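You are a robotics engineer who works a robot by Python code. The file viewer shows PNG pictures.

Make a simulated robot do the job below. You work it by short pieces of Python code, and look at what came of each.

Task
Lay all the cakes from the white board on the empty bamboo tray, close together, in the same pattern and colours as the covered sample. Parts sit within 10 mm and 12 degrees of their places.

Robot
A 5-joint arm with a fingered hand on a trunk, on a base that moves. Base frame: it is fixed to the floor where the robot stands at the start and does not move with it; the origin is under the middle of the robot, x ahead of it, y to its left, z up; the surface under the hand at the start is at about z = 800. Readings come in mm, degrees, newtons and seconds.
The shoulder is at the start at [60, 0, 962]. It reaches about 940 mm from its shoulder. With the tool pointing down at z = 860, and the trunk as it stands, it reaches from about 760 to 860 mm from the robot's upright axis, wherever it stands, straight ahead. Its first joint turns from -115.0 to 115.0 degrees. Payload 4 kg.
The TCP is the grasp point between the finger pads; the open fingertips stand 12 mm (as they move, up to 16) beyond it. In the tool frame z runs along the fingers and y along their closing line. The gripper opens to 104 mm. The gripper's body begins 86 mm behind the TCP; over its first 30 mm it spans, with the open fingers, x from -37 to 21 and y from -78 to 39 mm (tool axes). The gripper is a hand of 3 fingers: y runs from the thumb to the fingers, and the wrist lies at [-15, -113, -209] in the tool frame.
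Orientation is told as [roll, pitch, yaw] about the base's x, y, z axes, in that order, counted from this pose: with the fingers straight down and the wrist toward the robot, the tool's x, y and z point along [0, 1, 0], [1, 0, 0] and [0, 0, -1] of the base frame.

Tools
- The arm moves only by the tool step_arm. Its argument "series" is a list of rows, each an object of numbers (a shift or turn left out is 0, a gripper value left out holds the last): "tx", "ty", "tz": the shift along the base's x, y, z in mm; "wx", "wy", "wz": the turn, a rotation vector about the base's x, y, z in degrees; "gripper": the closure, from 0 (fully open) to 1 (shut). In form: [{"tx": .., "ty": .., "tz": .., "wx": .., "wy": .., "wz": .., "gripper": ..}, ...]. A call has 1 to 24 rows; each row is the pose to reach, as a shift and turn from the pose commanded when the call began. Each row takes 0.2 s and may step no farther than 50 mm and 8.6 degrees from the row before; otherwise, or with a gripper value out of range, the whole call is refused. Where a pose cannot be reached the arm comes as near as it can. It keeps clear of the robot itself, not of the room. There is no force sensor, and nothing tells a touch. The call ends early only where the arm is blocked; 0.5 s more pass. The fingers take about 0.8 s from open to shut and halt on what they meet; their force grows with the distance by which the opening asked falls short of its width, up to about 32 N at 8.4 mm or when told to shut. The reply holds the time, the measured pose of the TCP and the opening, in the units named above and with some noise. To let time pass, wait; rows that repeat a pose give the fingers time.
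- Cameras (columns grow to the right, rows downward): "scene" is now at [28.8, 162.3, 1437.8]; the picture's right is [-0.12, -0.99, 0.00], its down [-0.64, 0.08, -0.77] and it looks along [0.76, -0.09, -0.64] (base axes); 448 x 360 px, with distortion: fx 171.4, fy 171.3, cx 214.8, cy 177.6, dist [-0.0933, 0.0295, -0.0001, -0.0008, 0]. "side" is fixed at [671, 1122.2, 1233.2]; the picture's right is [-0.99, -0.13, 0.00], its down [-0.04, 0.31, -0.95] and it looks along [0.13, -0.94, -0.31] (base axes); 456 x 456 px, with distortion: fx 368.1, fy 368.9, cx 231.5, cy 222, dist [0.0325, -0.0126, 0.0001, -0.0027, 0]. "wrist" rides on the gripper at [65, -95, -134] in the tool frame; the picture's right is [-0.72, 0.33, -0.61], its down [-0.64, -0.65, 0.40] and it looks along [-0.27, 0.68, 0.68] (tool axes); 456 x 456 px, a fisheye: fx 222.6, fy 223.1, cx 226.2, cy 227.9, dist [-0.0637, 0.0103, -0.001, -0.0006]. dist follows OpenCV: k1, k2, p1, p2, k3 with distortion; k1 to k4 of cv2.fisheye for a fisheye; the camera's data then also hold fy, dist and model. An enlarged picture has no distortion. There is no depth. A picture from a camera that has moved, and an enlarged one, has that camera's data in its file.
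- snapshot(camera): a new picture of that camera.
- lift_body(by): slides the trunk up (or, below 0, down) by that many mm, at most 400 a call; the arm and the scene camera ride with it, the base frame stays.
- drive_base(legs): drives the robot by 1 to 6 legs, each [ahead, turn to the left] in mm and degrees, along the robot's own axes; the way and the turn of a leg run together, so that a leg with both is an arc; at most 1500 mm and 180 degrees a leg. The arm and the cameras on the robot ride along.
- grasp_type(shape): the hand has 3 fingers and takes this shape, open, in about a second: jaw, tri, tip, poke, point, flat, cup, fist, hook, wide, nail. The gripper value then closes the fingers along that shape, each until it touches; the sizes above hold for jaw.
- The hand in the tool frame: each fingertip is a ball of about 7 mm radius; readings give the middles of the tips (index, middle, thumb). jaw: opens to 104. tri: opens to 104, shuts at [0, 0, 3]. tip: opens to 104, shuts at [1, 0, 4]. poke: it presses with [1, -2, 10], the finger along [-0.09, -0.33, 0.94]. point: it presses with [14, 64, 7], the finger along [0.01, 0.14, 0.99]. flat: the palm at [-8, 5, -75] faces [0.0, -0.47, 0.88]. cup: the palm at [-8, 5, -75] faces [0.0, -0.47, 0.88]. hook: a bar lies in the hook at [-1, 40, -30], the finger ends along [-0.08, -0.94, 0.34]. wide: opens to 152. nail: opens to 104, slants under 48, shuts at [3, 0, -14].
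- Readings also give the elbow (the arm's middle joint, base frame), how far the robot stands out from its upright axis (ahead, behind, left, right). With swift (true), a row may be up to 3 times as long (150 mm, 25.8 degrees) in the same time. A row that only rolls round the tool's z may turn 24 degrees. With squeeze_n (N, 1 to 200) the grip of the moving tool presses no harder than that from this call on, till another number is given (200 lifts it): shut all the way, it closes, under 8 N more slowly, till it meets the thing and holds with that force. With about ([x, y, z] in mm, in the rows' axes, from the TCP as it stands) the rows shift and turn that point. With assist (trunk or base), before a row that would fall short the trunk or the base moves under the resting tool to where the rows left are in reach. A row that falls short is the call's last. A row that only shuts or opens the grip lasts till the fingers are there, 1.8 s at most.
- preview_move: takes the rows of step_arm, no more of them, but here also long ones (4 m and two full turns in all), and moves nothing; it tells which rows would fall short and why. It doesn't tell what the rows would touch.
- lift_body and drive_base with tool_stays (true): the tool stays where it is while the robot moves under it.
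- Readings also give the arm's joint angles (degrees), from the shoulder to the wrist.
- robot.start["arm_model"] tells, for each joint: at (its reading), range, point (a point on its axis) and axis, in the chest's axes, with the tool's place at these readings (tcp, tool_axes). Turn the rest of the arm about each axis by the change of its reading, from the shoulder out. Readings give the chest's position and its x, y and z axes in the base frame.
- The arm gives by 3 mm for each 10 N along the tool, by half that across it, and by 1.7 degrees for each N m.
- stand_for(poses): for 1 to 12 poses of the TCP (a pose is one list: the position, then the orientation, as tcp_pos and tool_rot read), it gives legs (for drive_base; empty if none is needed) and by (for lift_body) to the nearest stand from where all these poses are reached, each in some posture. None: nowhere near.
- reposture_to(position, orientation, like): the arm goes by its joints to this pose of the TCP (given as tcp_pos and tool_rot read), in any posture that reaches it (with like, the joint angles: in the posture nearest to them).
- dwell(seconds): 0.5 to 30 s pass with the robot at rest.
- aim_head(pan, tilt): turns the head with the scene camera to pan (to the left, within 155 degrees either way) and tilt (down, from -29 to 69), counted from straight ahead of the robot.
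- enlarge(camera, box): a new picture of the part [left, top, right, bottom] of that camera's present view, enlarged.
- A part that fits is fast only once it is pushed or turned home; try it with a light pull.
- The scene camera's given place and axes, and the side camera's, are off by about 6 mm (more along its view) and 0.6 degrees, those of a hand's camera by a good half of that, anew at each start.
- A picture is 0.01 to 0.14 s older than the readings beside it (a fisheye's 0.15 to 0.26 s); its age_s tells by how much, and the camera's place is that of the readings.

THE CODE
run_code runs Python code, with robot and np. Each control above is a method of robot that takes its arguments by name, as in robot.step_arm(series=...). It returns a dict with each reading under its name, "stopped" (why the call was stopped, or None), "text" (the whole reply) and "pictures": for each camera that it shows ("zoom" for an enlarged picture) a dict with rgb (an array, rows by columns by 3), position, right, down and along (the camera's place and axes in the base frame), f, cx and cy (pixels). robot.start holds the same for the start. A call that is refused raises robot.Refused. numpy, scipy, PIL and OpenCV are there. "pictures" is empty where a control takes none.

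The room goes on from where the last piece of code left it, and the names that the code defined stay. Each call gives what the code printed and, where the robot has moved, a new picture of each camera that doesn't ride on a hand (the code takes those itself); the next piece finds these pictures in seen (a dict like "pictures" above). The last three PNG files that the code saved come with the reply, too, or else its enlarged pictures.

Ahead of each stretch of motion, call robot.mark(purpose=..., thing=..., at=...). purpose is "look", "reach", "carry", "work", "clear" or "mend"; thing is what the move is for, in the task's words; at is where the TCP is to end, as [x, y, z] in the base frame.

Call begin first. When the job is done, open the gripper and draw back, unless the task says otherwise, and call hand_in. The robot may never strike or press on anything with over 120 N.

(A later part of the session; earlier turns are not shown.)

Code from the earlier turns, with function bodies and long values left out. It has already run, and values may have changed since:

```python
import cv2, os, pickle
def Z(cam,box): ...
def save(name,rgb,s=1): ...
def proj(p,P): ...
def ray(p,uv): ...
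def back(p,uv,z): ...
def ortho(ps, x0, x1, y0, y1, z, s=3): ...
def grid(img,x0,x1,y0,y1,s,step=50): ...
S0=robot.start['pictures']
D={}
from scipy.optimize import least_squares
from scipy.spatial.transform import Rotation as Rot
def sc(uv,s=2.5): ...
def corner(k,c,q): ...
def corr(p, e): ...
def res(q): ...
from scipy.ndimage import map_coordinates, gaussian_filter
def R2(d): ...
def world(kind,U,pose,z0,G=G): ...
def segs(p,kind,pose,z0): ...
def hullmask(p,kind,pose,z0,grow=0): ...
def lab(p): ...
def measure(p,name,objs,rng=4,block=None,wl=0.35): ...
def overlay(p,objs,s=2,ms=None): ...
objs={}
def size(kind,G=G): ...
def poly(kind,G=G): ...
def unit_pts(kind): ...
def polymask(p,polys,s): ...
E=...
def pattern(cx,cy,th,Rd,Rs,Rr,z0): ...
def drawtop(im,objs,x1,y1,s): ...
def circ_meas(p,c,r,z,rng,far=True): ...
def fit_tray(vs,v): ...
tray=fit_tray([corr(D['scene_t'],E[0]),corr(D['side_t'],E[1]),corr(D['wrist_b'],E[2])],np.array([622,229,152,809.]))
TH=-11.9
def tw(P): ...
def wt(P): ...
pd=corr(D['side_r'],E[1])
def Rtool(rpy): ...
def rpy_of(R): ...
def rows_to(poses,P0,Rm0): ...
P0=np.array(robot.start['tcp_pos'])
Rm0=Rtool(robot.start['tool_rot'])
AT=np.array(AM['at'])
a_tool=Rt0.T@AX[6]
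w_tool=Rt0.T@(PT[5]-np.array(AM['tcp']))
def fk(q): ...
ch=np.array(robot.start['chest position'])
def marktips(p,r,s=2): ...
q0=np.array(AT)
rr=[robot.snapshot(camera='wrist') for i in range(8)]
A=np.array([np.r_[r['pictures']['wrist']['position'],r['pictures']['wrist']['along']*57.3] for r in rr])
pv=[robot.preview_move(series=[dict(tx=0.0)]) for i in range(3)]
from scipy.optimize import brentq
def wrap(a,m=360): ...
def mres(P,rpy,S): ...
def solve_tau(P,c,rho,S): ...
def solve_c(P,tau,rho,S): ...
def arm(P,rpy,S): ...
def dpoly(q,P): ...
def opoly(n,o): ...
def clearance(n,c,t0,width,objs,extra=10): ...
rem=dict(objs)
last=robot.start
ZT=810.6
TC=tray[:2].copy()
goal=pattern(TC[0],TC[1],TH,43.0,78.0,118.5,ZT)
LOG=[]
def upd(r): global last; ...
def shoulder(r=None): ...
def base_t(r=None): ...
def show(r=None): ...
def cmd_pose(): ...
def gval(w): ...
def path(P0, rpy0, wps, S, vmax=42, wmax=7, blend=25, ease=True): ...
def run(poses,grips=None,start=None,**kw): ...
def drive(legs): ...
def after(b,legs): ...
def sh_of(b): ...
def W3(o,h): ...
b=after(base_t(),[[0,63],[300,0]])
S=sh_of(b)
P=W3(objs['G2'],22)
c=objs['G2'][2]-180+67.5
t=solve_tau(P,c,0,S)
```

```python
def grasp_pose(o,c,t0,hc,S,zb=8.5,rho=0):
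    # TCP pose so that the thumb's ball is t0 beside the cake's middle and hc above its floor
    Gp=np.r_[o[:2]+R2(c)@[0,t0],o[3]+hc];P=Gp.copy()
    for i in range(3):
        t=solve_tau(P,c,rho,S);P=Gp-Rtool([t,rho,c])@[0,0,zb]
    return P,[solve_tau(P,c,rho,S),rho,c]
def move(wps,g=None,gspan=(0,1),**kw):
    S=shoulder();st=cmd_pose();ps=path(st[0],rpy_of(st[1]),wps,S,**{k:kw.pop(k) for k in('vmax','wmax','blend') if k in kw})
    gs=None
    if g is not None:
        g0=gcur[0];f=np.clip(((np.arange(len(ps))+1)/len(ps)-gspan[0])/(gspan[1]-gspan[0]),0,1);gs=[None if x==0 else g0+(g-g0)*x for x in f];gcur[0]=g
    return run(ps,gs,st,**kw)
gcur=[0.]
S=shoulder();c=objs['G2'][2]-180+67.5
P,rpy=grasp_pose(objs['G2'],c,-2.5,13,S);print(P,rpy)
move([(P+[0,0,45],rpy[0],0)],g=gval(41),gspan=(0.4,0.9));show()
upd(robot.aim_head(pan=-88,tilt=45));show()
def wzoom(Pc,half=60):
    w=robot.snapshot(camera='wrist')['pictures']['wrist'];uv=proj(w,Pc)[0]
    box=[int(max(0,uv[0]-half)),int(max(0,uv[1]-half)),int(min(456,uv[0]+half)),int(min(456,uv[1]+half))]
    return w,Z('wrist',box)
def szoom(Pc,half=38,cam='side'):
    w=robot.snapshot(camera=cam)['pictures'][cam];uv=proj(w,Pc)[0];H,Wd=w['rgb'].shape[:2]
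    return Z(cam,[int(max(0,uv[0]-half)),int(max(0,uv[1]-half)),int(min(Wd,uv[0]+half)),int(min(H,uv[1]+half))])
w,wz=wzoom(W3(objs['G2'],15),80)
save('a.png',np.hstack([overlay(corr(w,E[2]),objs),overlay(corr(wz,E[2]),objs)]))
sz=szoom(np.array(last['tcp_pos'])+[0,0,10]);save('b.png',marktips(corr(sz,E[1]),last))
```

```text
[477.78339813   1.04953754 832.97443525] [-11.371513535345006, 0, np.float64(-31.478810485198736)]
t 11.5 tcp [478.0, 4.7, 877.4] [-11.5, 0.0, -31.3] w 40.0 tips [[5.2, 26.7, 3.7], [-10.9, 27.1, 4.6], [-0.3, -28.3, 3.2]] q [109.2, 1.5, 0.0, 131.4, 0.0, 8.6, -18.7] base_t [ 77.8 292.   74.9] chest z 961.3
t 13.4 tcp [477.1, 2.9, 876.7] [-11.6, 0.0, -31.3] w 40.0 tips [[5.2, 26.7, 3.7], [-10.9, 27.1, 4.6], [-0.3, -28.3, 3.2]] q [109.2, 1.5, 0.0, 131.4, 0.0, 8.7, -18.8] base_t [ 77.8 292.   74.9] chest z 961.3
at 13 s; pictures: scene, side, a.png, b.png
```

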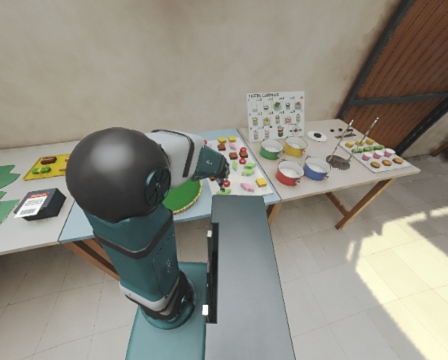

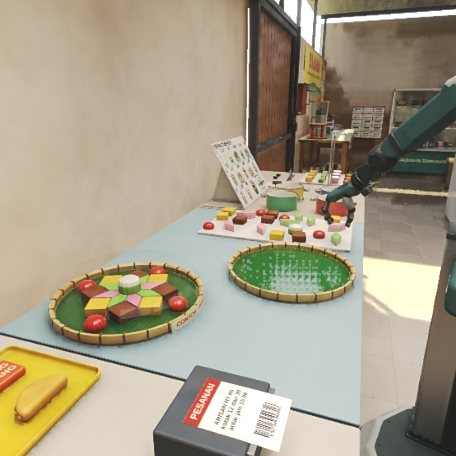

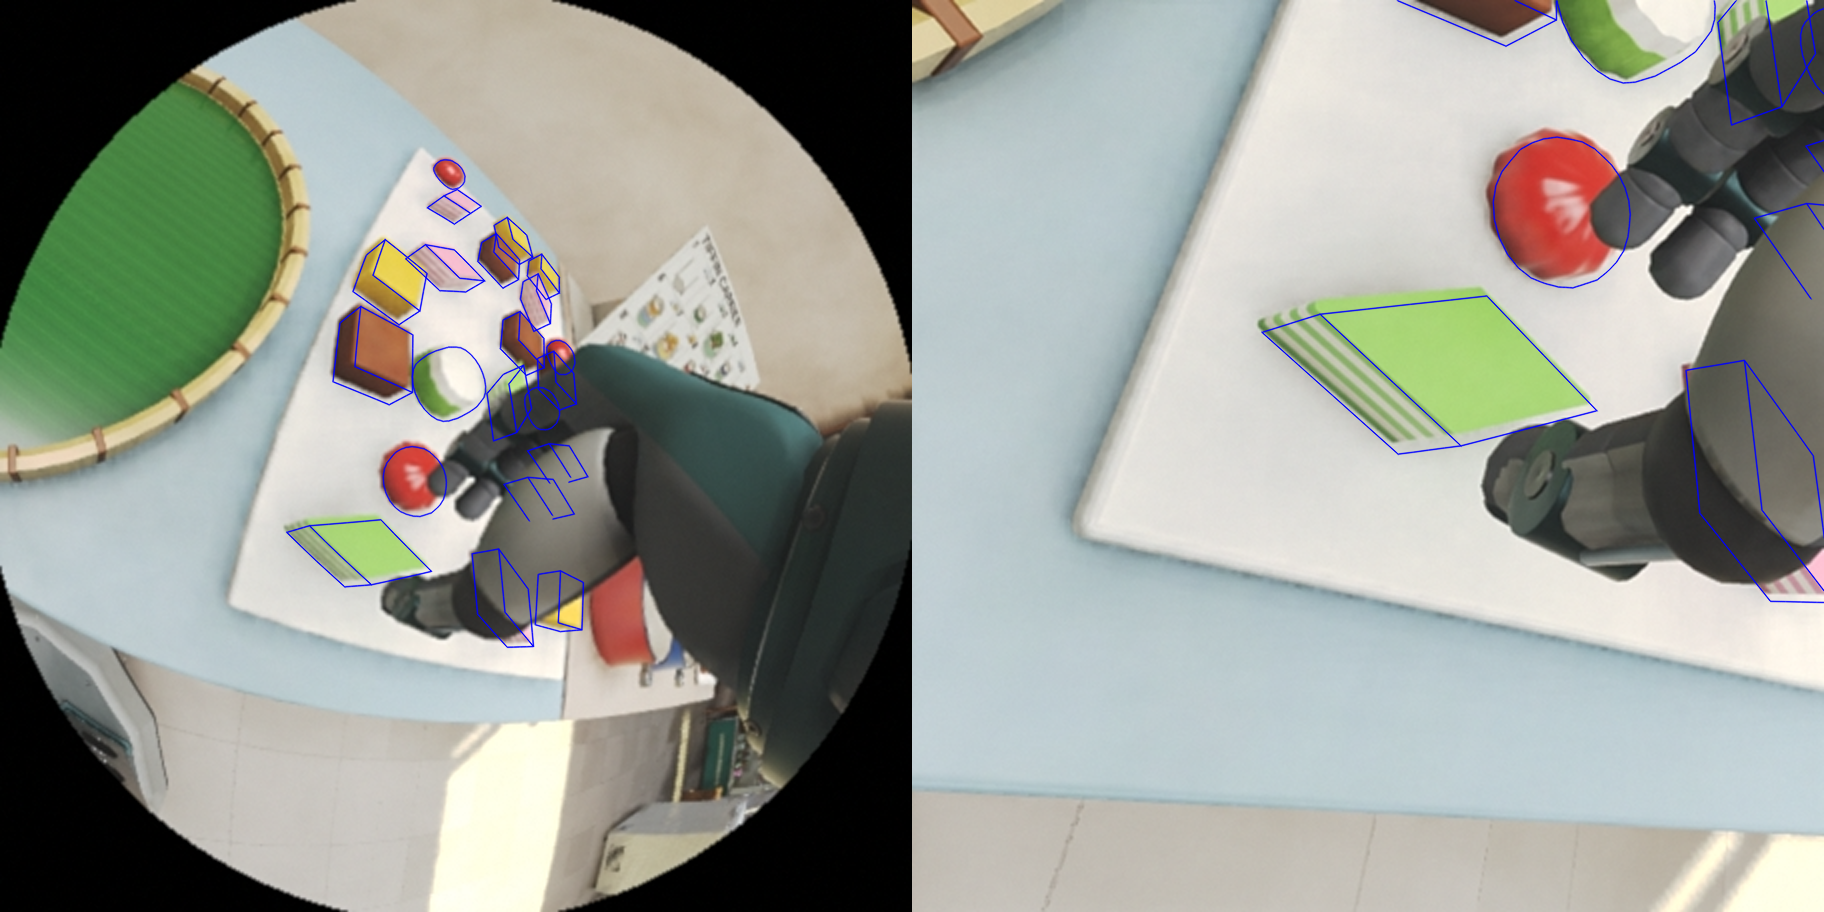

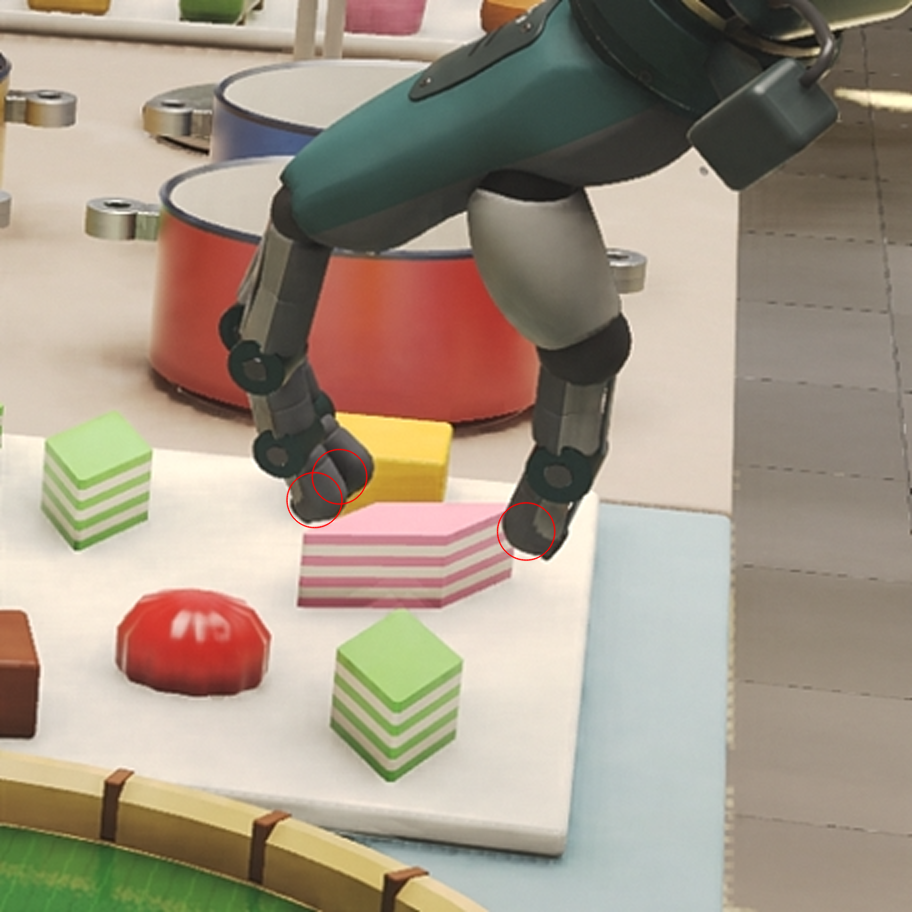

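```python
def fingermask(p,r=None,extra=0):
    r=r or last;R=Rtool(r['tool_rot']);P=np.array(r['tcp_pos']);T=np.array(r['fingertips']);m=np.zeros(p['rgb'].shape[:2],np.uint8)
    th=T[2];chains=[[(th,9),(th+[-1,-6,-18],11.5),((th+[-2,-14,-48])*[1,.75,1]+[0,-7,0],13),([-6,-24,-80],20),([-10,-40,-120],30)]]
    for t,xk in((T[0],14),(T[1],-14)):
        k=(60-t[1])/33
        chains.append([(t,8),(t+[1,10*k,-13],10),(t+[3,-10+26*k,-36],11),([xk,28,-76],13),([xk*.7,-20,-110],22)])
    for ch_ in chains:
        for (a,ra),(b,rb) in zip(ch_,ch_[1:]):
            for t in np.linspace(0,1,7):
                C=P+R@(np.array(a)*(1-t)+np.array(b)*t);rad=ra*(1-t)+rb*t+extra
                d=C-p['position'];d/=np.linalg.norm(d);e1=np.cross(d,p['down']);e1/=np.linalg.norm(e1);e2=np.cross(d,e1);an=np.arange(12)*np.pi/6
                Q=C+rad*(np.cos(an)[:,None]*e1+np.sin(an)[:,None]*e2)
                if ((Q-p['position'])@p['along']).min()<5: continue
                cv2.fillConvexPoly(m,np.clip(np.round(proj(p,Q)),-3000,3000).astype(np.int32),1)
    if p.get('model')=='fisheye':
        yy,xx=np.mgrid[:456,:456];m[np.hypot(xx-228,yy-228)>222]=1;m[(xx>315)&(yy>175)]=1
    return m
def wcorr(p,d,C):
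    # world-frame correction d=(dx,dy,dz,rx,ry,rz) about the point C
    M=Rot.from_rotvec(np.radians(d[3:])).as_matrix();q=dict(p);q['position']=C+M@(p['position']-C)+d[:3]
    for k in('right','down','along'): q[k]=M@p[k]
    return q
def rob(d): return np.sign(d)*np.sqrt(np.log1p(d*d))
def localize(pics,omap,use=None,skip=(),rngs=(7,4,2.5,2.5),sig=(1.5,1.5,1.0,.12,.12,.15),r=None,extra_occ=None,verbose=True):
    r=r or last;C=np.array(r['tcp_pos']);d=np.zeros(6)
    for p in pics: lab(p)
    pcs=[corr(p,E[2]) for p in pics];ms=[fingermask(p,r) for p in pcs]
    use=[n for n in (use or omap) if n not in skip and np.hypot(*(omap[n][:2]-C[:2]))<260]
    for rng in rngs:
        M=[]
        for pc,m in zip(pcs,ms):
            q=wcorr(pc,d,C);fish=pc.get('model')=='fisheye'
            for n in use:
                x=measure(q,n,omap,max(2,rng*0.6) if fish else rng*1.3,m)
                if x: M.append((pc,n,x,(0.8 if fish else 1.6)*(2.5 if n[0] in 'RC' else 1)))
        def rs(d):
            return np.concatenate([d/np.array(sig)*1.5]+[rob(((proj(wcorr(pc,d,C),world(n[0],U,omap[n][:3],omap[n][3]))-O)*N).sum(1)/s) for pc,n,(U,N,O),s in M])
        s=least_squares(rs,d);d=s.x
    if verbose: print('loc',d.round(2),'n',len(s.fun),'med',np.median(abs(s.fun)).round(2))
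    return d,[wcorr(pc,d,C) for pc in pcs],ms
def fit_obj(pcs,ms,n,omap,rngs=(7,4,2.5,2.5),freez=False,verbose=True):
    om=dict(omap);o=om[n].copy();o0=o.copy()
    for rng in rngs:
        om[n]=o;M=[]
        for pc,m in zip(pcs,ms):
            fish=pc.get('model')=='fisheye';x=measure(pc,n,om,max(2,rng*0.6) if fish else rng*1.3,m)
            if x: M.append((pc,x,0.8 if fish else 1.6))
        if not M: print(n,'not seen');return o0
        def rs(v): return np.concatenate([(v-o0)/[8,8,8 if n[0] not in 'RC' else .01,2 if freez else .01]]+[rob(((proj(pc,world(n[0],U,v[:3],v[3]))-O)*N).sum(1)/s) for pc,(U,N,O),s in M])
        s=least_squares(rs,o);o=s.x
    if verbose: print(n,'moved',(o-o0).round(1),'n',len(s.fun)-4,'med',np.median(abs(s.fun[4:])).round(2))
    return o
d,pcs,ms=localize([w,wz],objs)
for n in('G2','R4','B4','Y3','C1'): fit_obj(pcs,ms,n,objs)
def ov(pc,om,m=None,s=2):
    im=overlay(pc,om,s)
    if m is not None:
        cs,_=cv2.findContours(cv2.resize(m,None,fx=s,fy=s,interpolation=cv2.INTER_NEAREST),cv2.RETR_LIST,cv2.CHAIN_APPROX_SIMPLE);cv2.drawContours(im,cs,-1,(255,160,0),1)
    return im
save('a.png',np.hstack([ov(pc,objs,m) for pc,m in zip(pcs,ms)]))
print('cmd',cmd_pose()[0].round(1),'loc tcp',(np.array(last['tcp_pos'])+d[:3]).round(1))
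```

```text
loc [-2.18 -1.84  0.23  0.    0.   -0.05] n 274 med 0.26
G2 moved [0.  0.2 0.1 0. ] n 64 med 0.27
R4 moved [-0.1  0.1  0.  -0. ] n 51 med 0.45
B4 moved [ 0.1 -0.2  0.2 -0. ] n 45 med 0.38
Y3 moved [ 0.1  0.1 -0.4 -0. ] n 38 med 0.41
C1 moved [ 0.1 -0.4 -0.  -0. ] n 26 med 0.25
cmd [477.5   1.4 878. ] loc tcp [474.9   1.1 876.9]
at 13 s; pictures: scene, side, a.png
```

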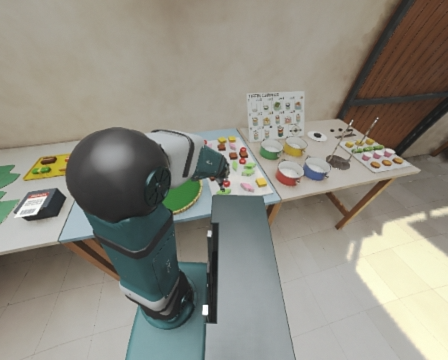

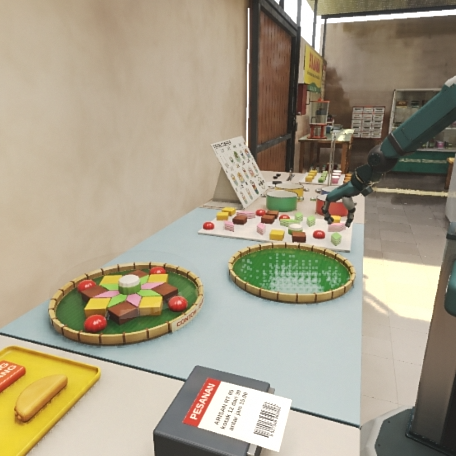

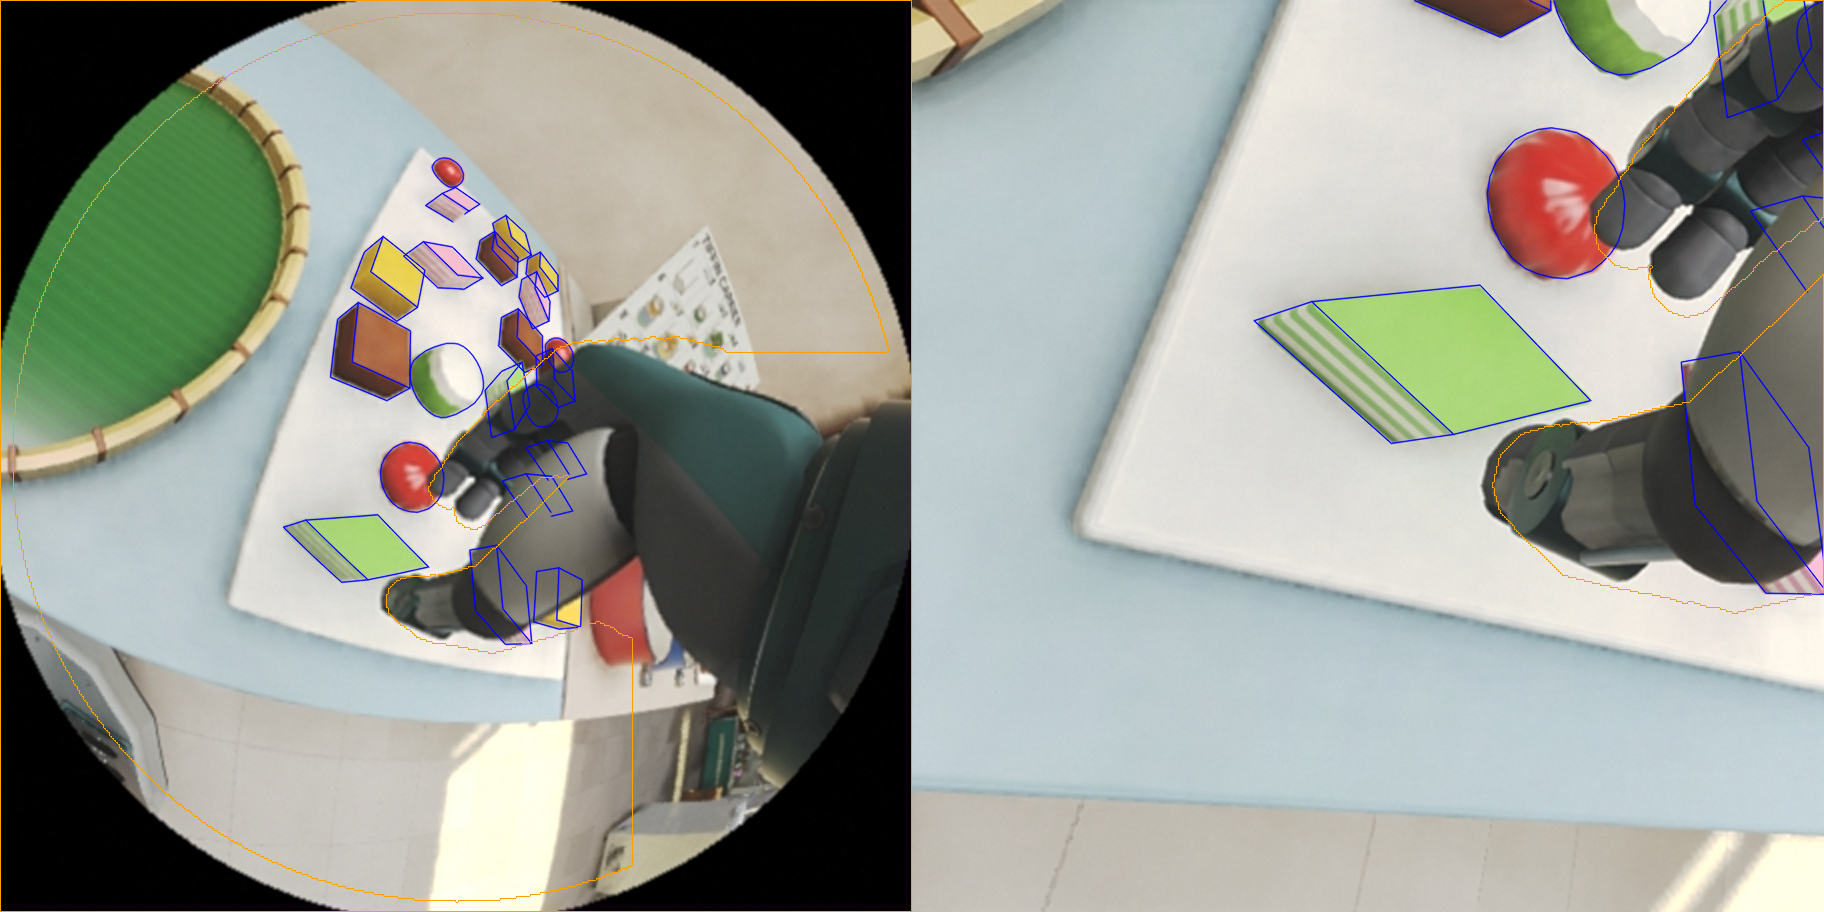

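```python
def intool(p,r):
    R=Rtool(r['tool_rot']);return (R.T@(p['position']-r['tcp_pos'])).round(2),(R.T@p['along']).round(4),(R.T@p['right']).round(4)
print(intool(S0['wrist'],robot.start));print(intool(w,last));print(intool(wz,last));print(intool(w,LOG[-2]))
wt_=Z('wrist',[185,215,265,320])
save('a.png',np.hstack([marktips(corr(wt_,E[2]),last),marktips(wt_,last)]))
```

```text
(array([  63.2 ,  -95.89, -134.19]), array([-0.2669,  0.6841,  0.6788]), array([-0.7197,  0.327 , -0.6125]))
(array([  64.85,  -95.42, -135.3 ]), array([-0.2687,  0.6821,  0.6801]), array([-0.7199,  0.3269, -0.6123]))
(array([  64.85,  -95.42, -135.3 ]), array([-0.2687,  0.6821,  0.6801]), array([-0.7199,  0.3269, -0.6123]))
(array([  63.26,  -95.26, -134.1 ]), array([-0.2699,  0.6821,  0.6797]), array([-0.7189,  0.3269, -0.6136]))
at 13 s; pictures: a.png
```

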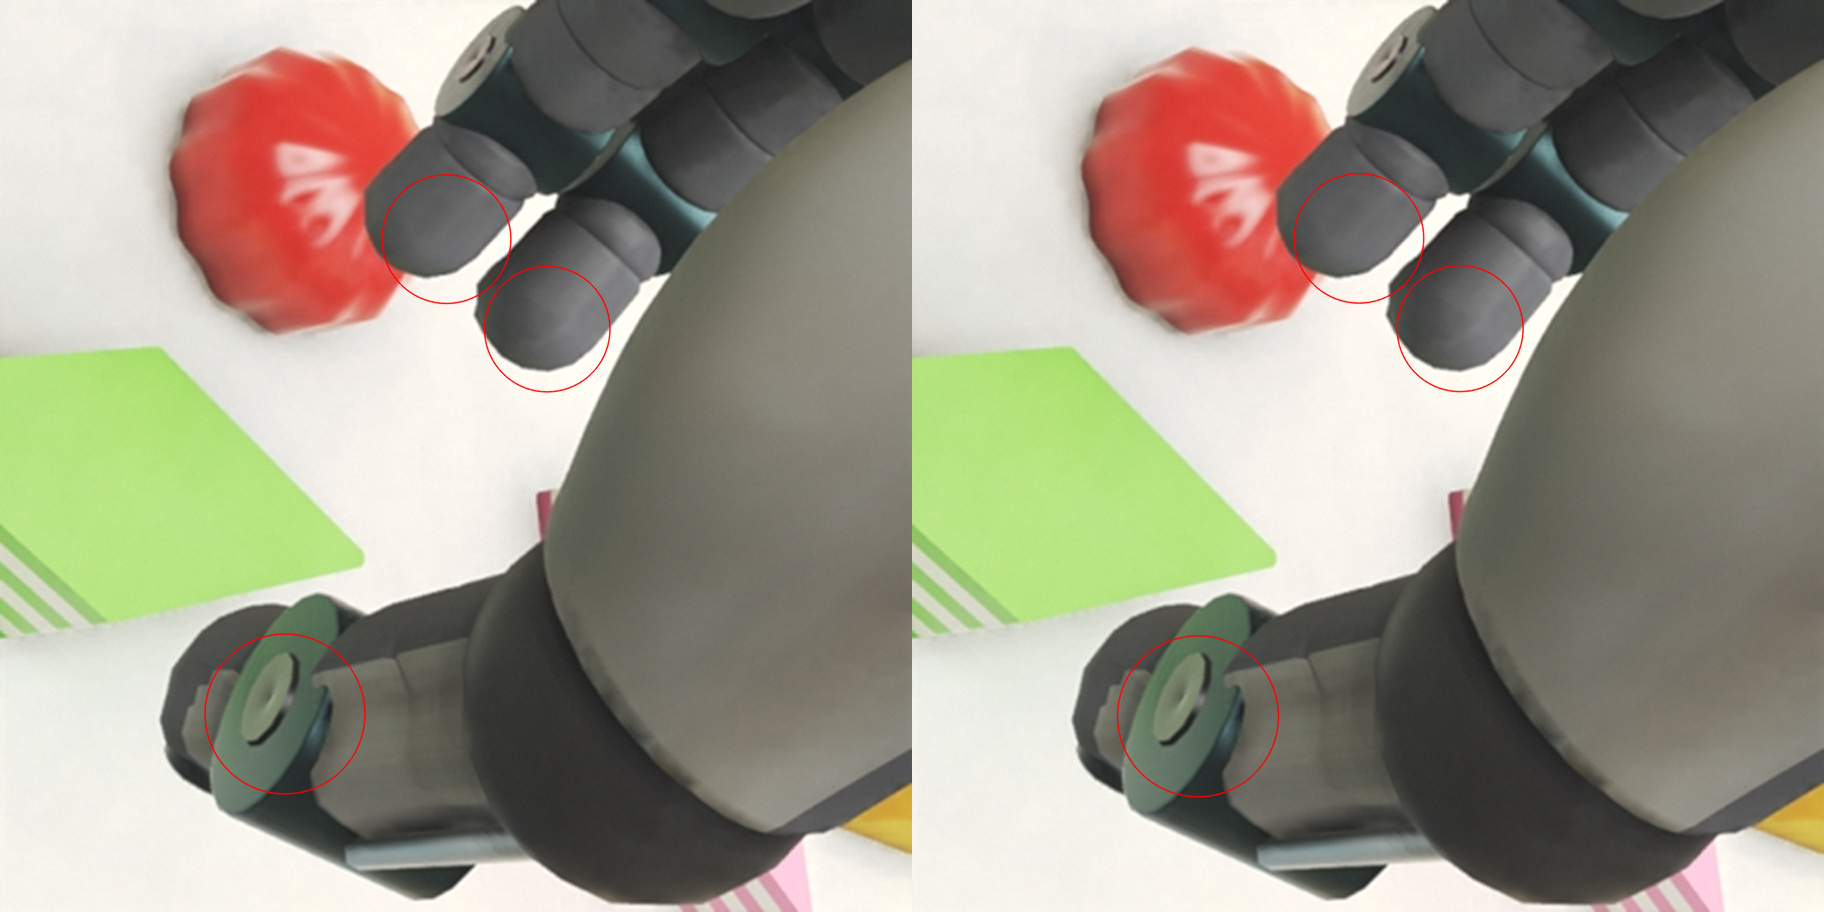

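```python
def camR(p): return np.stack([p['right'],p['down'],p['along']],1)
Ms=[Rtool(r['tool_rot']).T@camR(corr(p,E[2])) for p,r in((S0['wrist'],robot.start),(w,last),(w,LOG[-2]))]
RM=Rot.from_matrix(np.array(Ms)).mean().as_matrix()
def toolcam(p,pm):
    q=dict(p);q['position']=np.array(pm);q['right'],q['down'],q['along']=RM.T;return q
obs=[(wt_,last['fingertips'],[(429,212),(541,304),(250,692)]),(D['wrist_h'],robot.start['fingertips'][:2],[(492,137),(549,190)])]
def rs(pm): return np.r_[np.concatenate([((proj(toolcam(p,pm),T)-sc(uv,2))/p['f']*170/0.4).ravel() for p,T,uv in obs]),(pm-[62.5,-95.6,-134.5])/1.0]
s=least_squares(rs,[62,-96,-135.]);PM=s.x;print(PM.round(2),s.fun.round(1))
def hand_of(pc):
    R=camR(pc)@RM.T;u,_,vt=np.linalg.svd(R);R=u@vt;return pc['position']-R@PM,R
_fm=fingermask
def fingermask(p,r=None,extra=1):
    r=r or last;P,R=hand_of(p);return _fm(p,dict(tcp_pos=P,tool_rot=rpy_of(R),fingertips=r['fingertips']),extra)
Ph,Rh=hand_of(pcs[0]);print(Ph.round(1),rpy_of(Rh).round(2))
GREF=np.array([0,-0.5,3.8])
def grasp_pose(o,c,t0,hc,S,rho=0):
    Gp=np.r_[o[:2]+R2(c)@[0,t0],o[3]+hc];P=Gp.copy()
    for i in range(3):
        t=solve_tau(P,c,rho,S);P=Gp-Rtool([t,rho,c])@GREF
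    return P,[solve_tau(P,c,rho,S),rho,c]
def relmove(Ph,Rh,targets,grips=None,**kw):
    # targets: exact poses in the map; commanded relative to the hand's located pose
    return run(targets,grips,(Ph,Rh),**kw)
def line(Pa,ra,Pb,rb,fr): return [(Pa+(Pb-Pa)*f,Rtool(np.array(ra)+(np.array(rb)-ra)*f)) for f in fr]
def onman(Ph,Rh):
    # shoulder place that puts the located pose exactly on the arm's five-joint manifold
    S=shoulder();W=Ph+Rh@w_tool;a=(Rh@a_tool)[:2];a/=np.linalg.norm(a);n=np.array([-a[1],a[0]]);e=(W[:2]-S[:2])@n
    S2=S.copy();S2[:2]+=n*e;return S2,e
S2,e=onman(Ph,Rh);print('off',e)
P,rpy=grasp_pose(objs['G2'],c,-2.5,13,S2);print(P.round(1),np.round(rpy,2))
r0=rpy_of(Rh)
ps=[]
for f,fz in((0.6,0.22),(1,0.55),(1,0.85),(1,1)):
    Q=Ph+(P-Ph)*[f,f,fz];ps.append((Q,Rtool(r0+(np.array(rpy)-r0)*f)))
relmove(Ph,Rh,ps+[ps[-1]],[None]*4+[1.0],squeeze_n=5);gcur[0]=1.0;show()
w,wz=wzoom(W3(objs['G2'],15),70)
d,pcs,ms=localize([w,wz],objs,skip=['G2']);g2=fit_obj(pcs,ms,'G2',objs)
Ph,Rh=hand_of(pcs[0]);print(Ph.round(1),rpy_of(Rh).round(2))
save('a.png',np.hstack([ov(pc,{**objs,'G2':g2},m) for pc,m in zip(pcs,ms)]))
sz=szoom(np.array(last['tcp_pos'])+[0,0,10]);save('b.png',marktips(corr(sz,E[1]),last))
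```

```text
[  61.04  -95.51 -134.24] [ 0.3  1.  -1.9  0.9  3.   0.3 -0.5 -1.2 -1.4 -0.9 -1.5  0.1  0.3]
[476.4   4.7 878. ] [-11.58   0.04 -31.4 ]
off 3.3956583154428612
[477.7   0.  828.4] [-11.74   0.   -31.48]
t 15.9 tcp [478.8, -2.6, 828.4] [-11.7, 0.1, -31.5] w 26.6 tips [[6.0, 19.1, 3.5], [-11.3, 19.7, 4.0], [0.4, -21.6, 3.2]] q [109.6, 8.6, 0.0, 133.0, 0.0, -0.1, -19.0] base_t [ 77.8 292.   74.9] chest z 961.3
loc [-2.36 -1.51 -0.26 -0.02  0.05 -0.01] n 143 med 0.28
G2 moved [0.1 1.  0.7 0. ] n 27 med 0.14
[478.2  -1.4 828.7] [-11.73   0.08 -31.46]
at 16 s; pictures: scene, side, a.png, b.png
```

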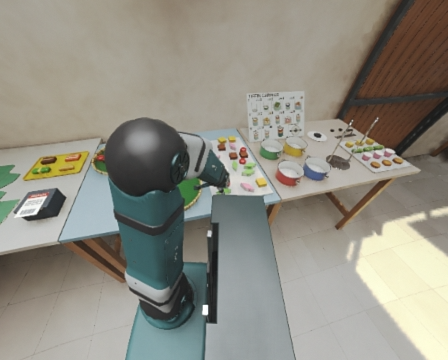

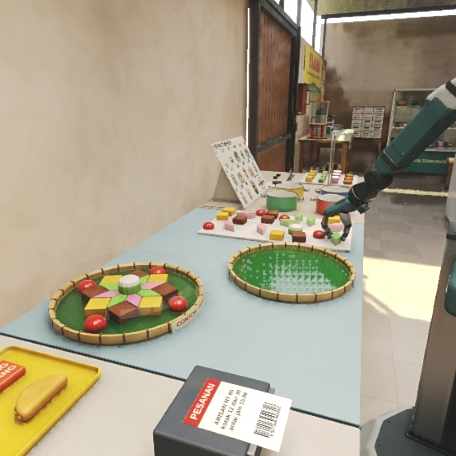

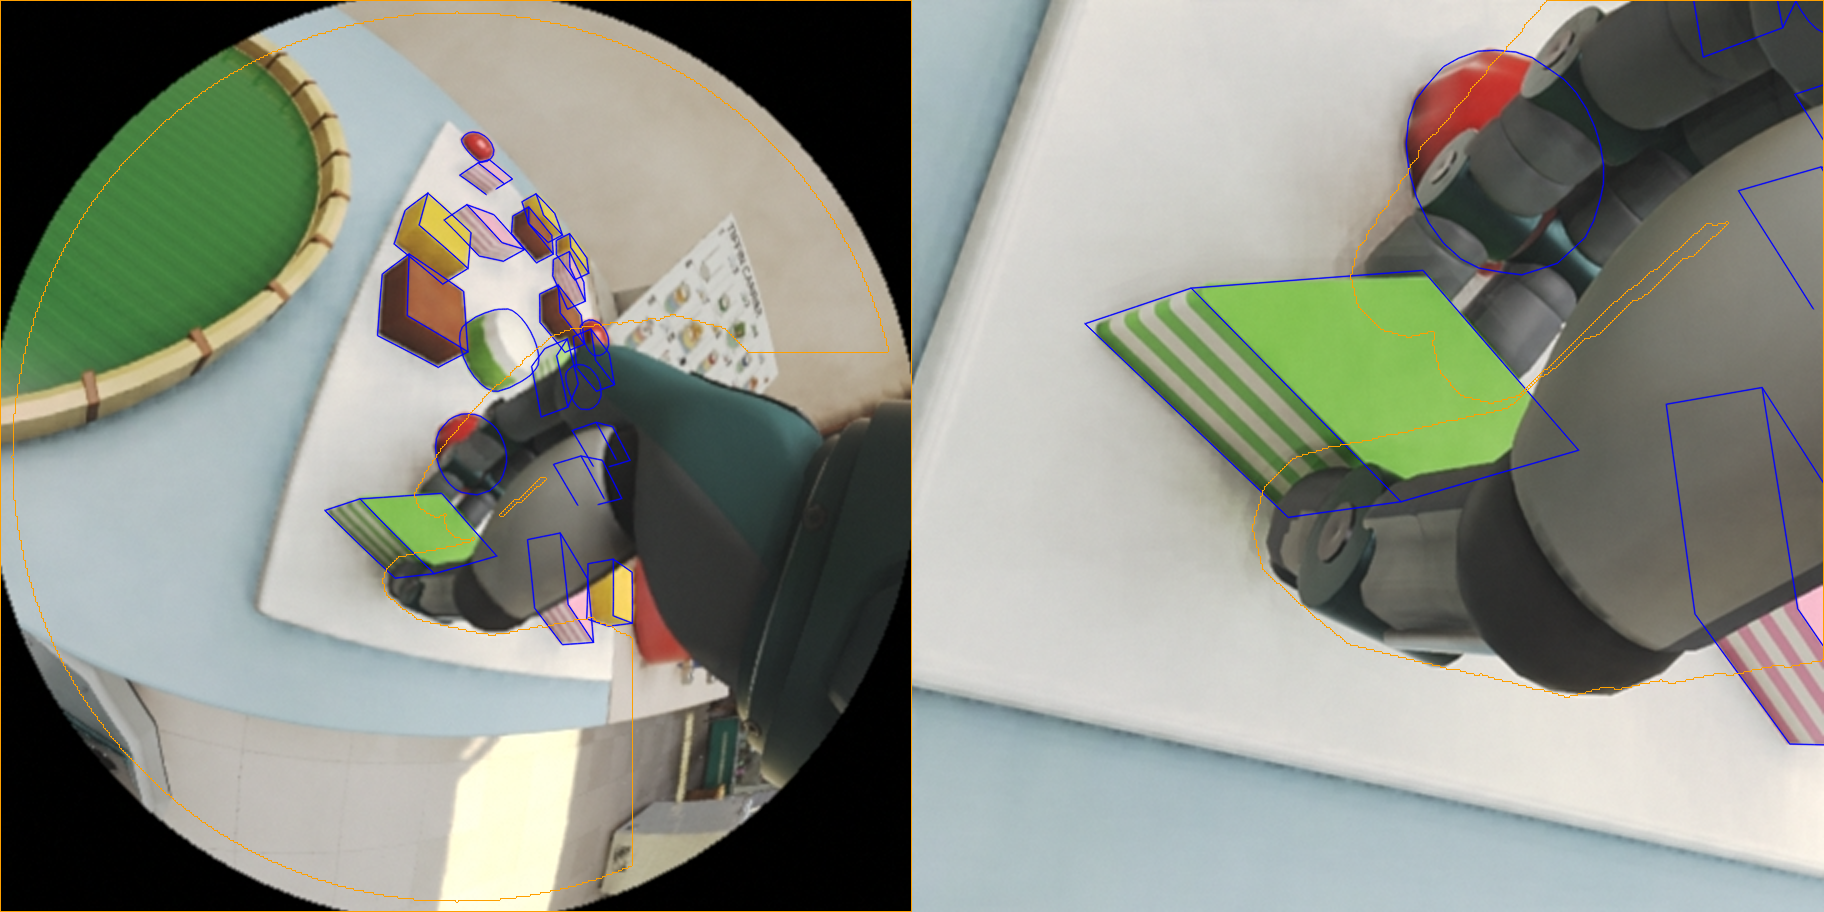

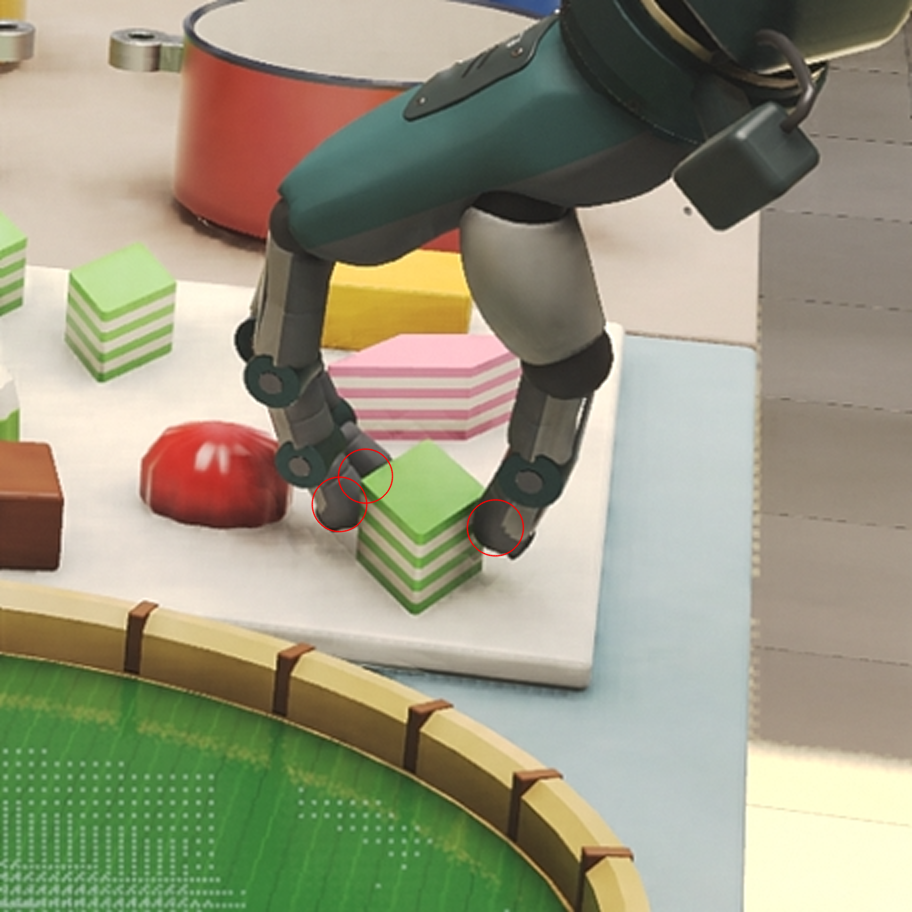

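```python
def Rz(a): return Rot.from_euler('z',a,degrees=True).as_matrix()
def inhand_of(n,o,Ph,Rh):
    h=size(n[0])[1];return dict(n=n,p=Rh.T@(W3(o,h/2)-Ph),R=Rh.T@Rz(o[2]),h=h)
def place_ideal(ih,o,c_near):
    sym={'P':180,'G':180,'Y':90,'B':90}.get(ih['n'][0])
    r=rpy_of(Rz(o[2])@ih['R'].T)
    r[2]=c_near+wrap(r[2]-c_near,sym) if sym else c_near
    return W3(o,ih['h']/2)-Rtool(r)@ih['p'],r
def place_pose(ih,o,c_near,S):
    P,r=place_ideal(ih,o,c_near);r=r.copy();t0=r[0]
    for i in range(3):
        if ih['n'][0] in 'RC': r[2]=solve_c(P,r[0],r[1],S)
        else: r[0]=solve_tau(P,r[2],r[1],S)
        P=W3(o,ih['h']/2)-Rtool(r)@ih['p']
    return P,r,r[0]-t0
def plan_drive(P,rpy,ud=75,hd=90,turn_first=False,su=8,sh=2,b0=None):
    b0=base_t() if b0 is None else b0
    def legs(v): return [[0,v[1]],[v[0],0]] if turn_first else [[v[0],v[1]]]
    def rs(v):
        b=after(b0,legs(v));return [mres(P,rpy,sh_of(b))/0.05,(b[0]-ud)/su,(b[2]-hd)/sh]
    s=least_squares(rs,[0,hd-b0[2]],x_scale=[100,2]);L=legs(s.x);b=after(b0,L);psi,dist=arm(P,rpy,sh_of(b))
    print('plan',np.round(L,1).tolist(),'->',b.round(1),'q1',round(b[2]+TH-psi,1),'wrist dist',round(dist))
    return L,b
held=inhand_of('G2',g2,Ph,Rh);print(held['p'].round(1));objs.pop('G2')
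gn='Gd4';Pi,ri=place_ideal(held,goal[gn],67.5+TH);print(Pi.round(1),ri.round(1))
L,b=plan_drive(Pi,ri,turn_first=True,ud=78)
robot.mark(purpose='carry',thing='green diamond cake to the bamboo tray',at=Pi.round().tolist())
S=shoulder();Pc=cmd_pose()[0]
mid=np.r_[S[:2]+R2(TH+25)@[530,0],890]
move([(Pc+[0,0,58],ri[0],0),(mid,ri[0],0)]);show()
drive(L)
P,rpy,dt=place_pose(held,goal[gn],67.5+TH,shoulder());print('tilt change',dt)
move([(P+[0,0,42],rpy[0],rpy[1])]);show()
w,wz=wzoom(np.array(last['tcp_pos'])+[0,0,-25],80)
def held_now(Ph,Rh,ih=None):
    ih=ih or held;R=Rh@ih['R'];c=Ph+Rh@ih['p'];return np.r_[c[:2],np.degrees(np.arctan2(R[1,0],R[0,0])),c[2]-ih['h']/2]
def camfix(p):
    # the picture's camera, moved to where the measured mount puts it
    q=corr(p,E[2]);R=camR(q)@RM.T;q['position']=q['position']+R@DM;return q
DM=np.array([-2.7,-0.9,0.])
pcs=[camfix(p) for p in (w,wz)];Ph,Rh=hand_of(pcs[0]);print(Ph.round(1),rpy_of(Rh).round(2),P.round(1),rpy.round(2))
om={'G2':held_now(Ph,Rh),gn:goal[gn]}
save('a.png',np.hstack([ov(pc,om) for pc in pcs]))
sz=szoom(np.array(last['tcp_pos'])+[0,0,-10],50);save('b.png',overlay(corr(sz,E[1]),om))
```

```text
[ 4.8 -2.   5.2]
[588.4 231.6 827.7] [-11.7   0.1  54.9]
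plan [[0.0, 15.1], [-577.9, 0.0]] -> [  78.  -285.9   90. ] q1 38.3 wrist dist 617
t 19.4 tcp [680.1, 443.4, 890.1] [-11.8, -0.3, 27.7] w 27.1 tips [[6.0, 19.1, 3.5], [-10.8, 20.1, 2.2], [0.4, -21.6, 3.2]] q [50.2, 12.1, 0.0, 115.8, 0.0, 13.2, -19.0] base_t [ 77.8 292.   74.9] chest z 961.3
drove [[0.0, 15.1], [-577.9, 0.0]] -> [  77.6 -297.3   90.2] t 23.8
tilt change 0.39386587936987993
t 25.8 tcp [587.2, 228.8, 870.3] [-11.2, 0.2, 55.0] w 27.0 tips [[6.0, 19.1, 3.5], [-10.8, 20.1, 2.2], [0.4, -21.6, 3.2]] q [38.0, 47.1, 0.0, 63.1, 0.0, 31.7, -18.4] base_t [  77.6 -297.1   90.2] chest z 961.1
[584.6 229.6 870.2] [-11.33   0.14  54.86] [588.5 231.5 827.7] [-11.33   0.08  54.9 ]
at 26 s; pictures: scene, side, a.png, b.png
```

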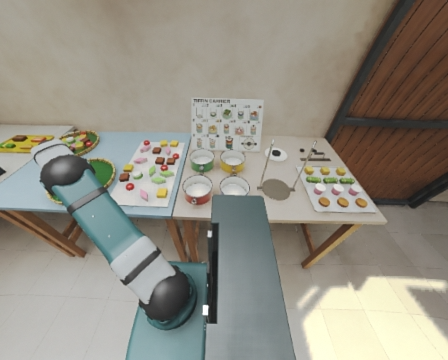

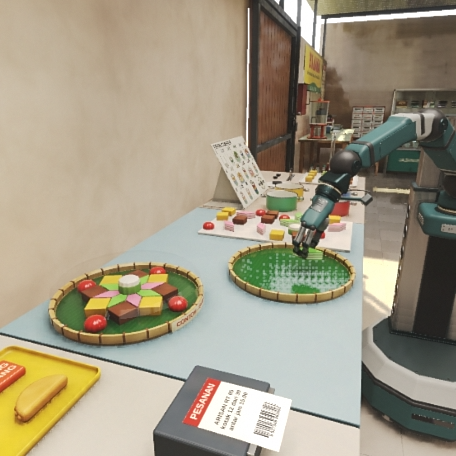

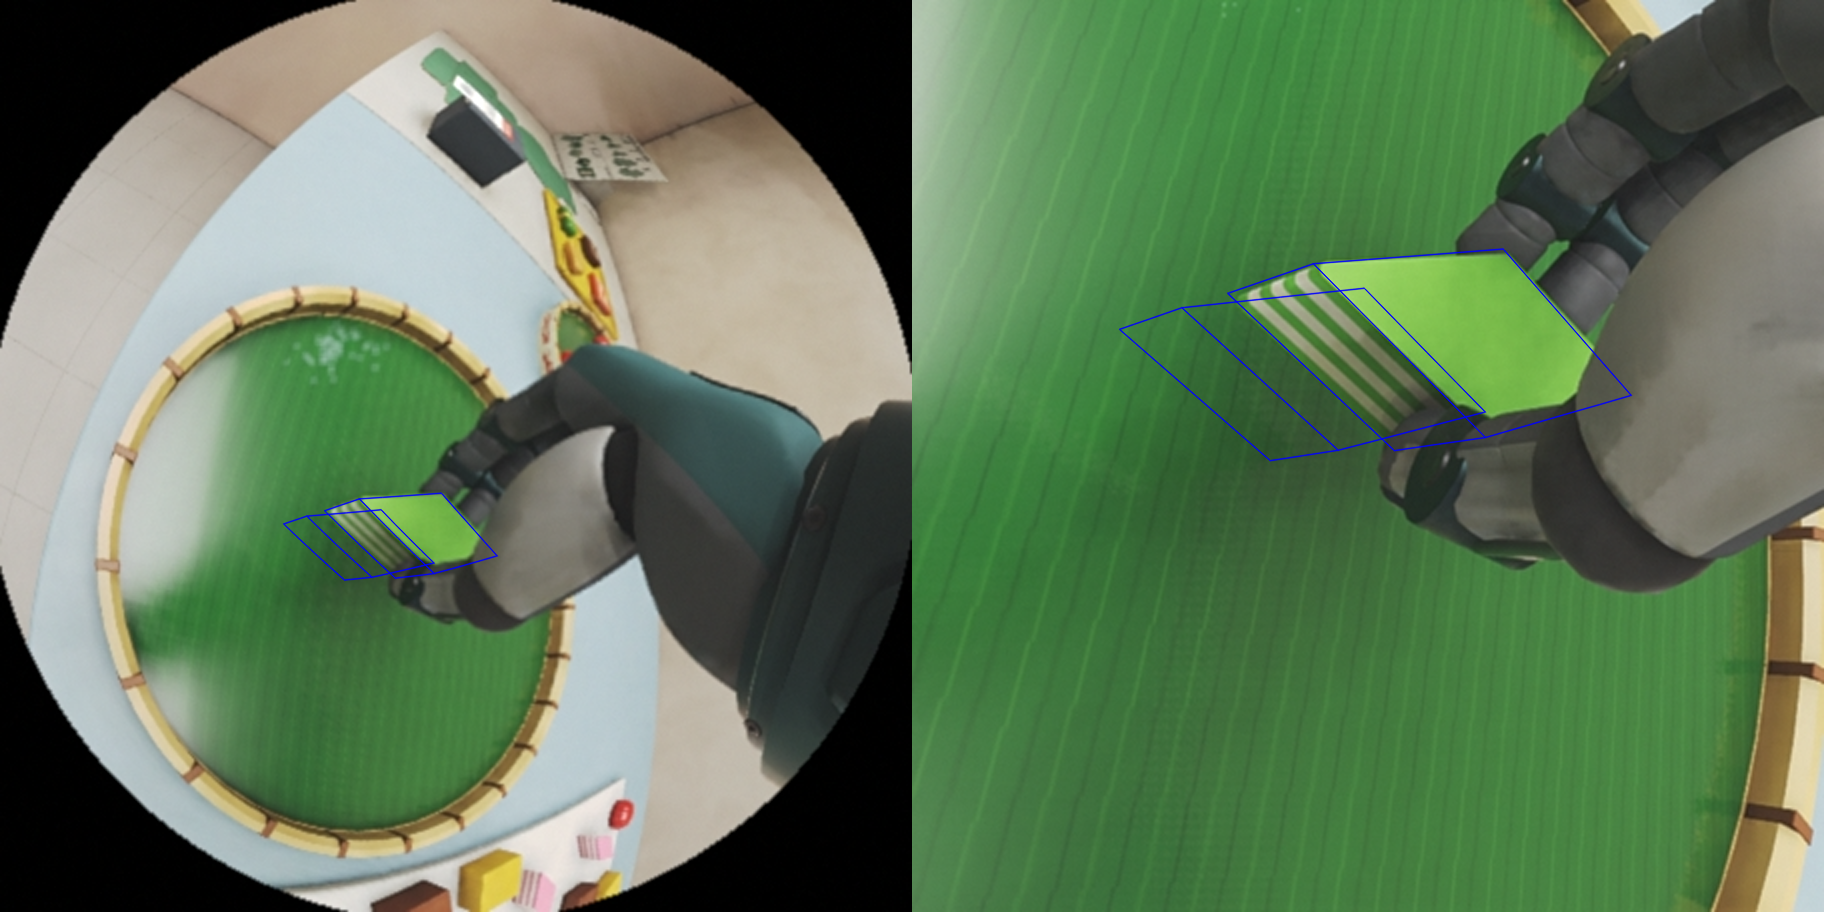

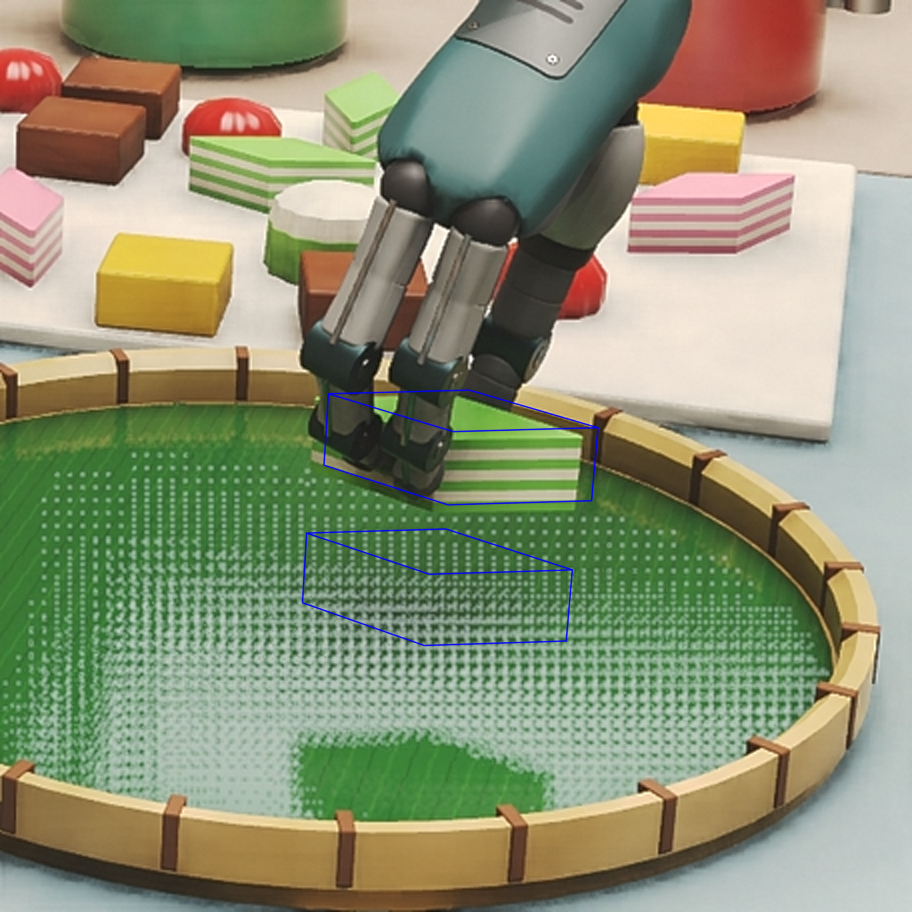

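```python
def tray_meas(p,rng,m):
    L=lab(p);out=[];c=tray[:2];r=tray[2];z=tray[3]
    for ti in np.radians(np.arange(0,360,4)):
        u_=np.array([np.cos(ti),np.sin(ti),0]);Pi=np.r_[c,z]+r*u_;dv=p['position']-Pi
        if dv@u_/dv[2]>-0.05 or -dv@p['along']<20: continue
        u=proj(p,[Pi,Pi+[-u_[1],u_[0],0],Pi+u_]);e=u[1]-u[0];e/=np.linalg.norm(e);n=np.array([e[1],-e[0]]);n*=np.sign(n@(u[2]-u[0]))
        if not(rng+2<u[0,0]<L.shape[1]-rng-2 and rng+2<u[0,1]<L.shape[0]-rng-2) or m[int(u[0,1]),int(u[0,0])]: continue
        k=np.arange(-rng,rng,0.25);q=u[0]+k[:,None]*n;a=map_coordinates(L[...,1],[q[:,1],q[:,0]],order=1);g=a[4:]-a[:-4];i=g.argmax()
        if g[i]>4 and 0<i<len(g)-1: out.append((Pi,n,u[0]+n*k[i+2]))
    return [np.array(x) for x in zip(*out)] if out else None
def localize(pics,omap,skip=(),rngs=(8,4,2.5,2.5),sig=(2,2,1.0,.12,.12,.15),usetray=False,verbose=True,ih=None,maxd=260):
    for p in pics: lab(p)
    pcs=[camfix(p) for p in pics];ms=[fingermask(p) for p in pcs];C,Rh=hand_of(pcs[0]);d=np.zeros(6)
    mo=ms if ih is None else [m|hullmask(pc,ih['n'][0],held_now(C,Rh,ih)[:3],held_now(C,Rh,ih)[3],4) for m,pc in zip(ms,pcs)]
    use=[n for n in omap if n not in skip and np.hypot(*(omap[n][:2]-C[:2]))<maxd]
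    for rng in rngs:
        M=[];T=[]
        for pc,m in zip(pcs,mo):
            q=wcorr(pc,d,C);fish=pc.get('model')=='fisheye';rg=max(2,rng*0.6) if fish else rng*1.3
            for n in use:
                x=measure(q,n,omap,rg,m)
                if x: M.append((pc,n,x,(0.8 if fish else 1.6)*(2.5 if n[0] in 'RC' else 1)))
            if usetray:
                mm=m.copy()
                for n in omap: mm|=hullmask(q,n[0],omap[n][:3],omap[n][3],3)
                x=tray_meas(q,rg+1,mm)
                if x: T.append((pc,x,1.0 if fish else 2.0))
        def rs(d):
            return np.concatenate([d/np.array(sig)*1.5]+[rob(((proj(wcorr(pc,d,C),world(n[0],U,omap[n][:3],omap[n][3]))-O)*N).sum(1)/s) for pc,n,(U,N,O),s in M]+[rob(((proj(wcorr(pc,d,C),P)-O)*N).sum(1)/s) for pc,(P,N,O),s in T])
        s=least_squares(rs,d);d=s.x
    if verbose: print('loc',d.round(2),'n',len(s.fun),'med',np.median(abs(s.fun)).round(2))
    return d,[wcorr(pc,d,C) for pc in pcs],ms
d,pcs,ms=localize([w,wz],objs,usetray=True,ih=held,maxd=0)
d,pcs,ms=localize([w,wz],objs,usetray=True,ih=held,maxd=350)
Ph,Rh=hand_of(pcs[0]);print(Ph.round(1),rpy_of(Rh).round(2),'cmd',cmd_pose()[0].round(1))
hn=held_now(Ph,Rh);print(hn.round(1))
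lab(sz);o2=fit_obj([corr(sz,E[1])],[np.zeros((456,456),np.uint8)],'G2',{'G2':hn})
o1=fit_obj(pcs,ms,'G2',{'G2':hn})
def ovt(pc,om,m=None):
    im=ov(pc,om,m);t=np.radians(np.arange(0,360,4))
    for u in proj(pc,np.c_[tray[0]+tray[2]*np.cos(t),tray[1]+tray[2]*np.sin(t),np.full(len(t),tray[3])]):
        if abs(u).max()<2000: cv2.circle(im,tuple(np.round((u*2+.5)*8).astype(int)),8,(255,0,0),-1,cv2.LINE_AA,shift=3)
    return im
save('a.png',np.hstack([ovt(pcs[0],{**objs,'G2':hn}),ovt(corr(sz,E[1]),{**objs,'G2':hn})]))
```

```text
loc [ 1.95  1.15 -0.14 -0.   -0.    0.01] n 66 med 0.25
loc [ 2.1   1.21 -0.17  0.01 -0.    0.02] n 116 med 0.25
[586.7 230.8 870.1] [-11.32   0.14  54.89] cmd [588.3 231.  869.6]
[582.5 231.2 168.1 853. ]
G2 moved [2.4 0.2 5.8 0. ] n 30 med 0.51
G2 moved [2.  0.7 0.6 0. ] n 24 med 0.35
at 26 s; pictures: scene, side, a.png
```

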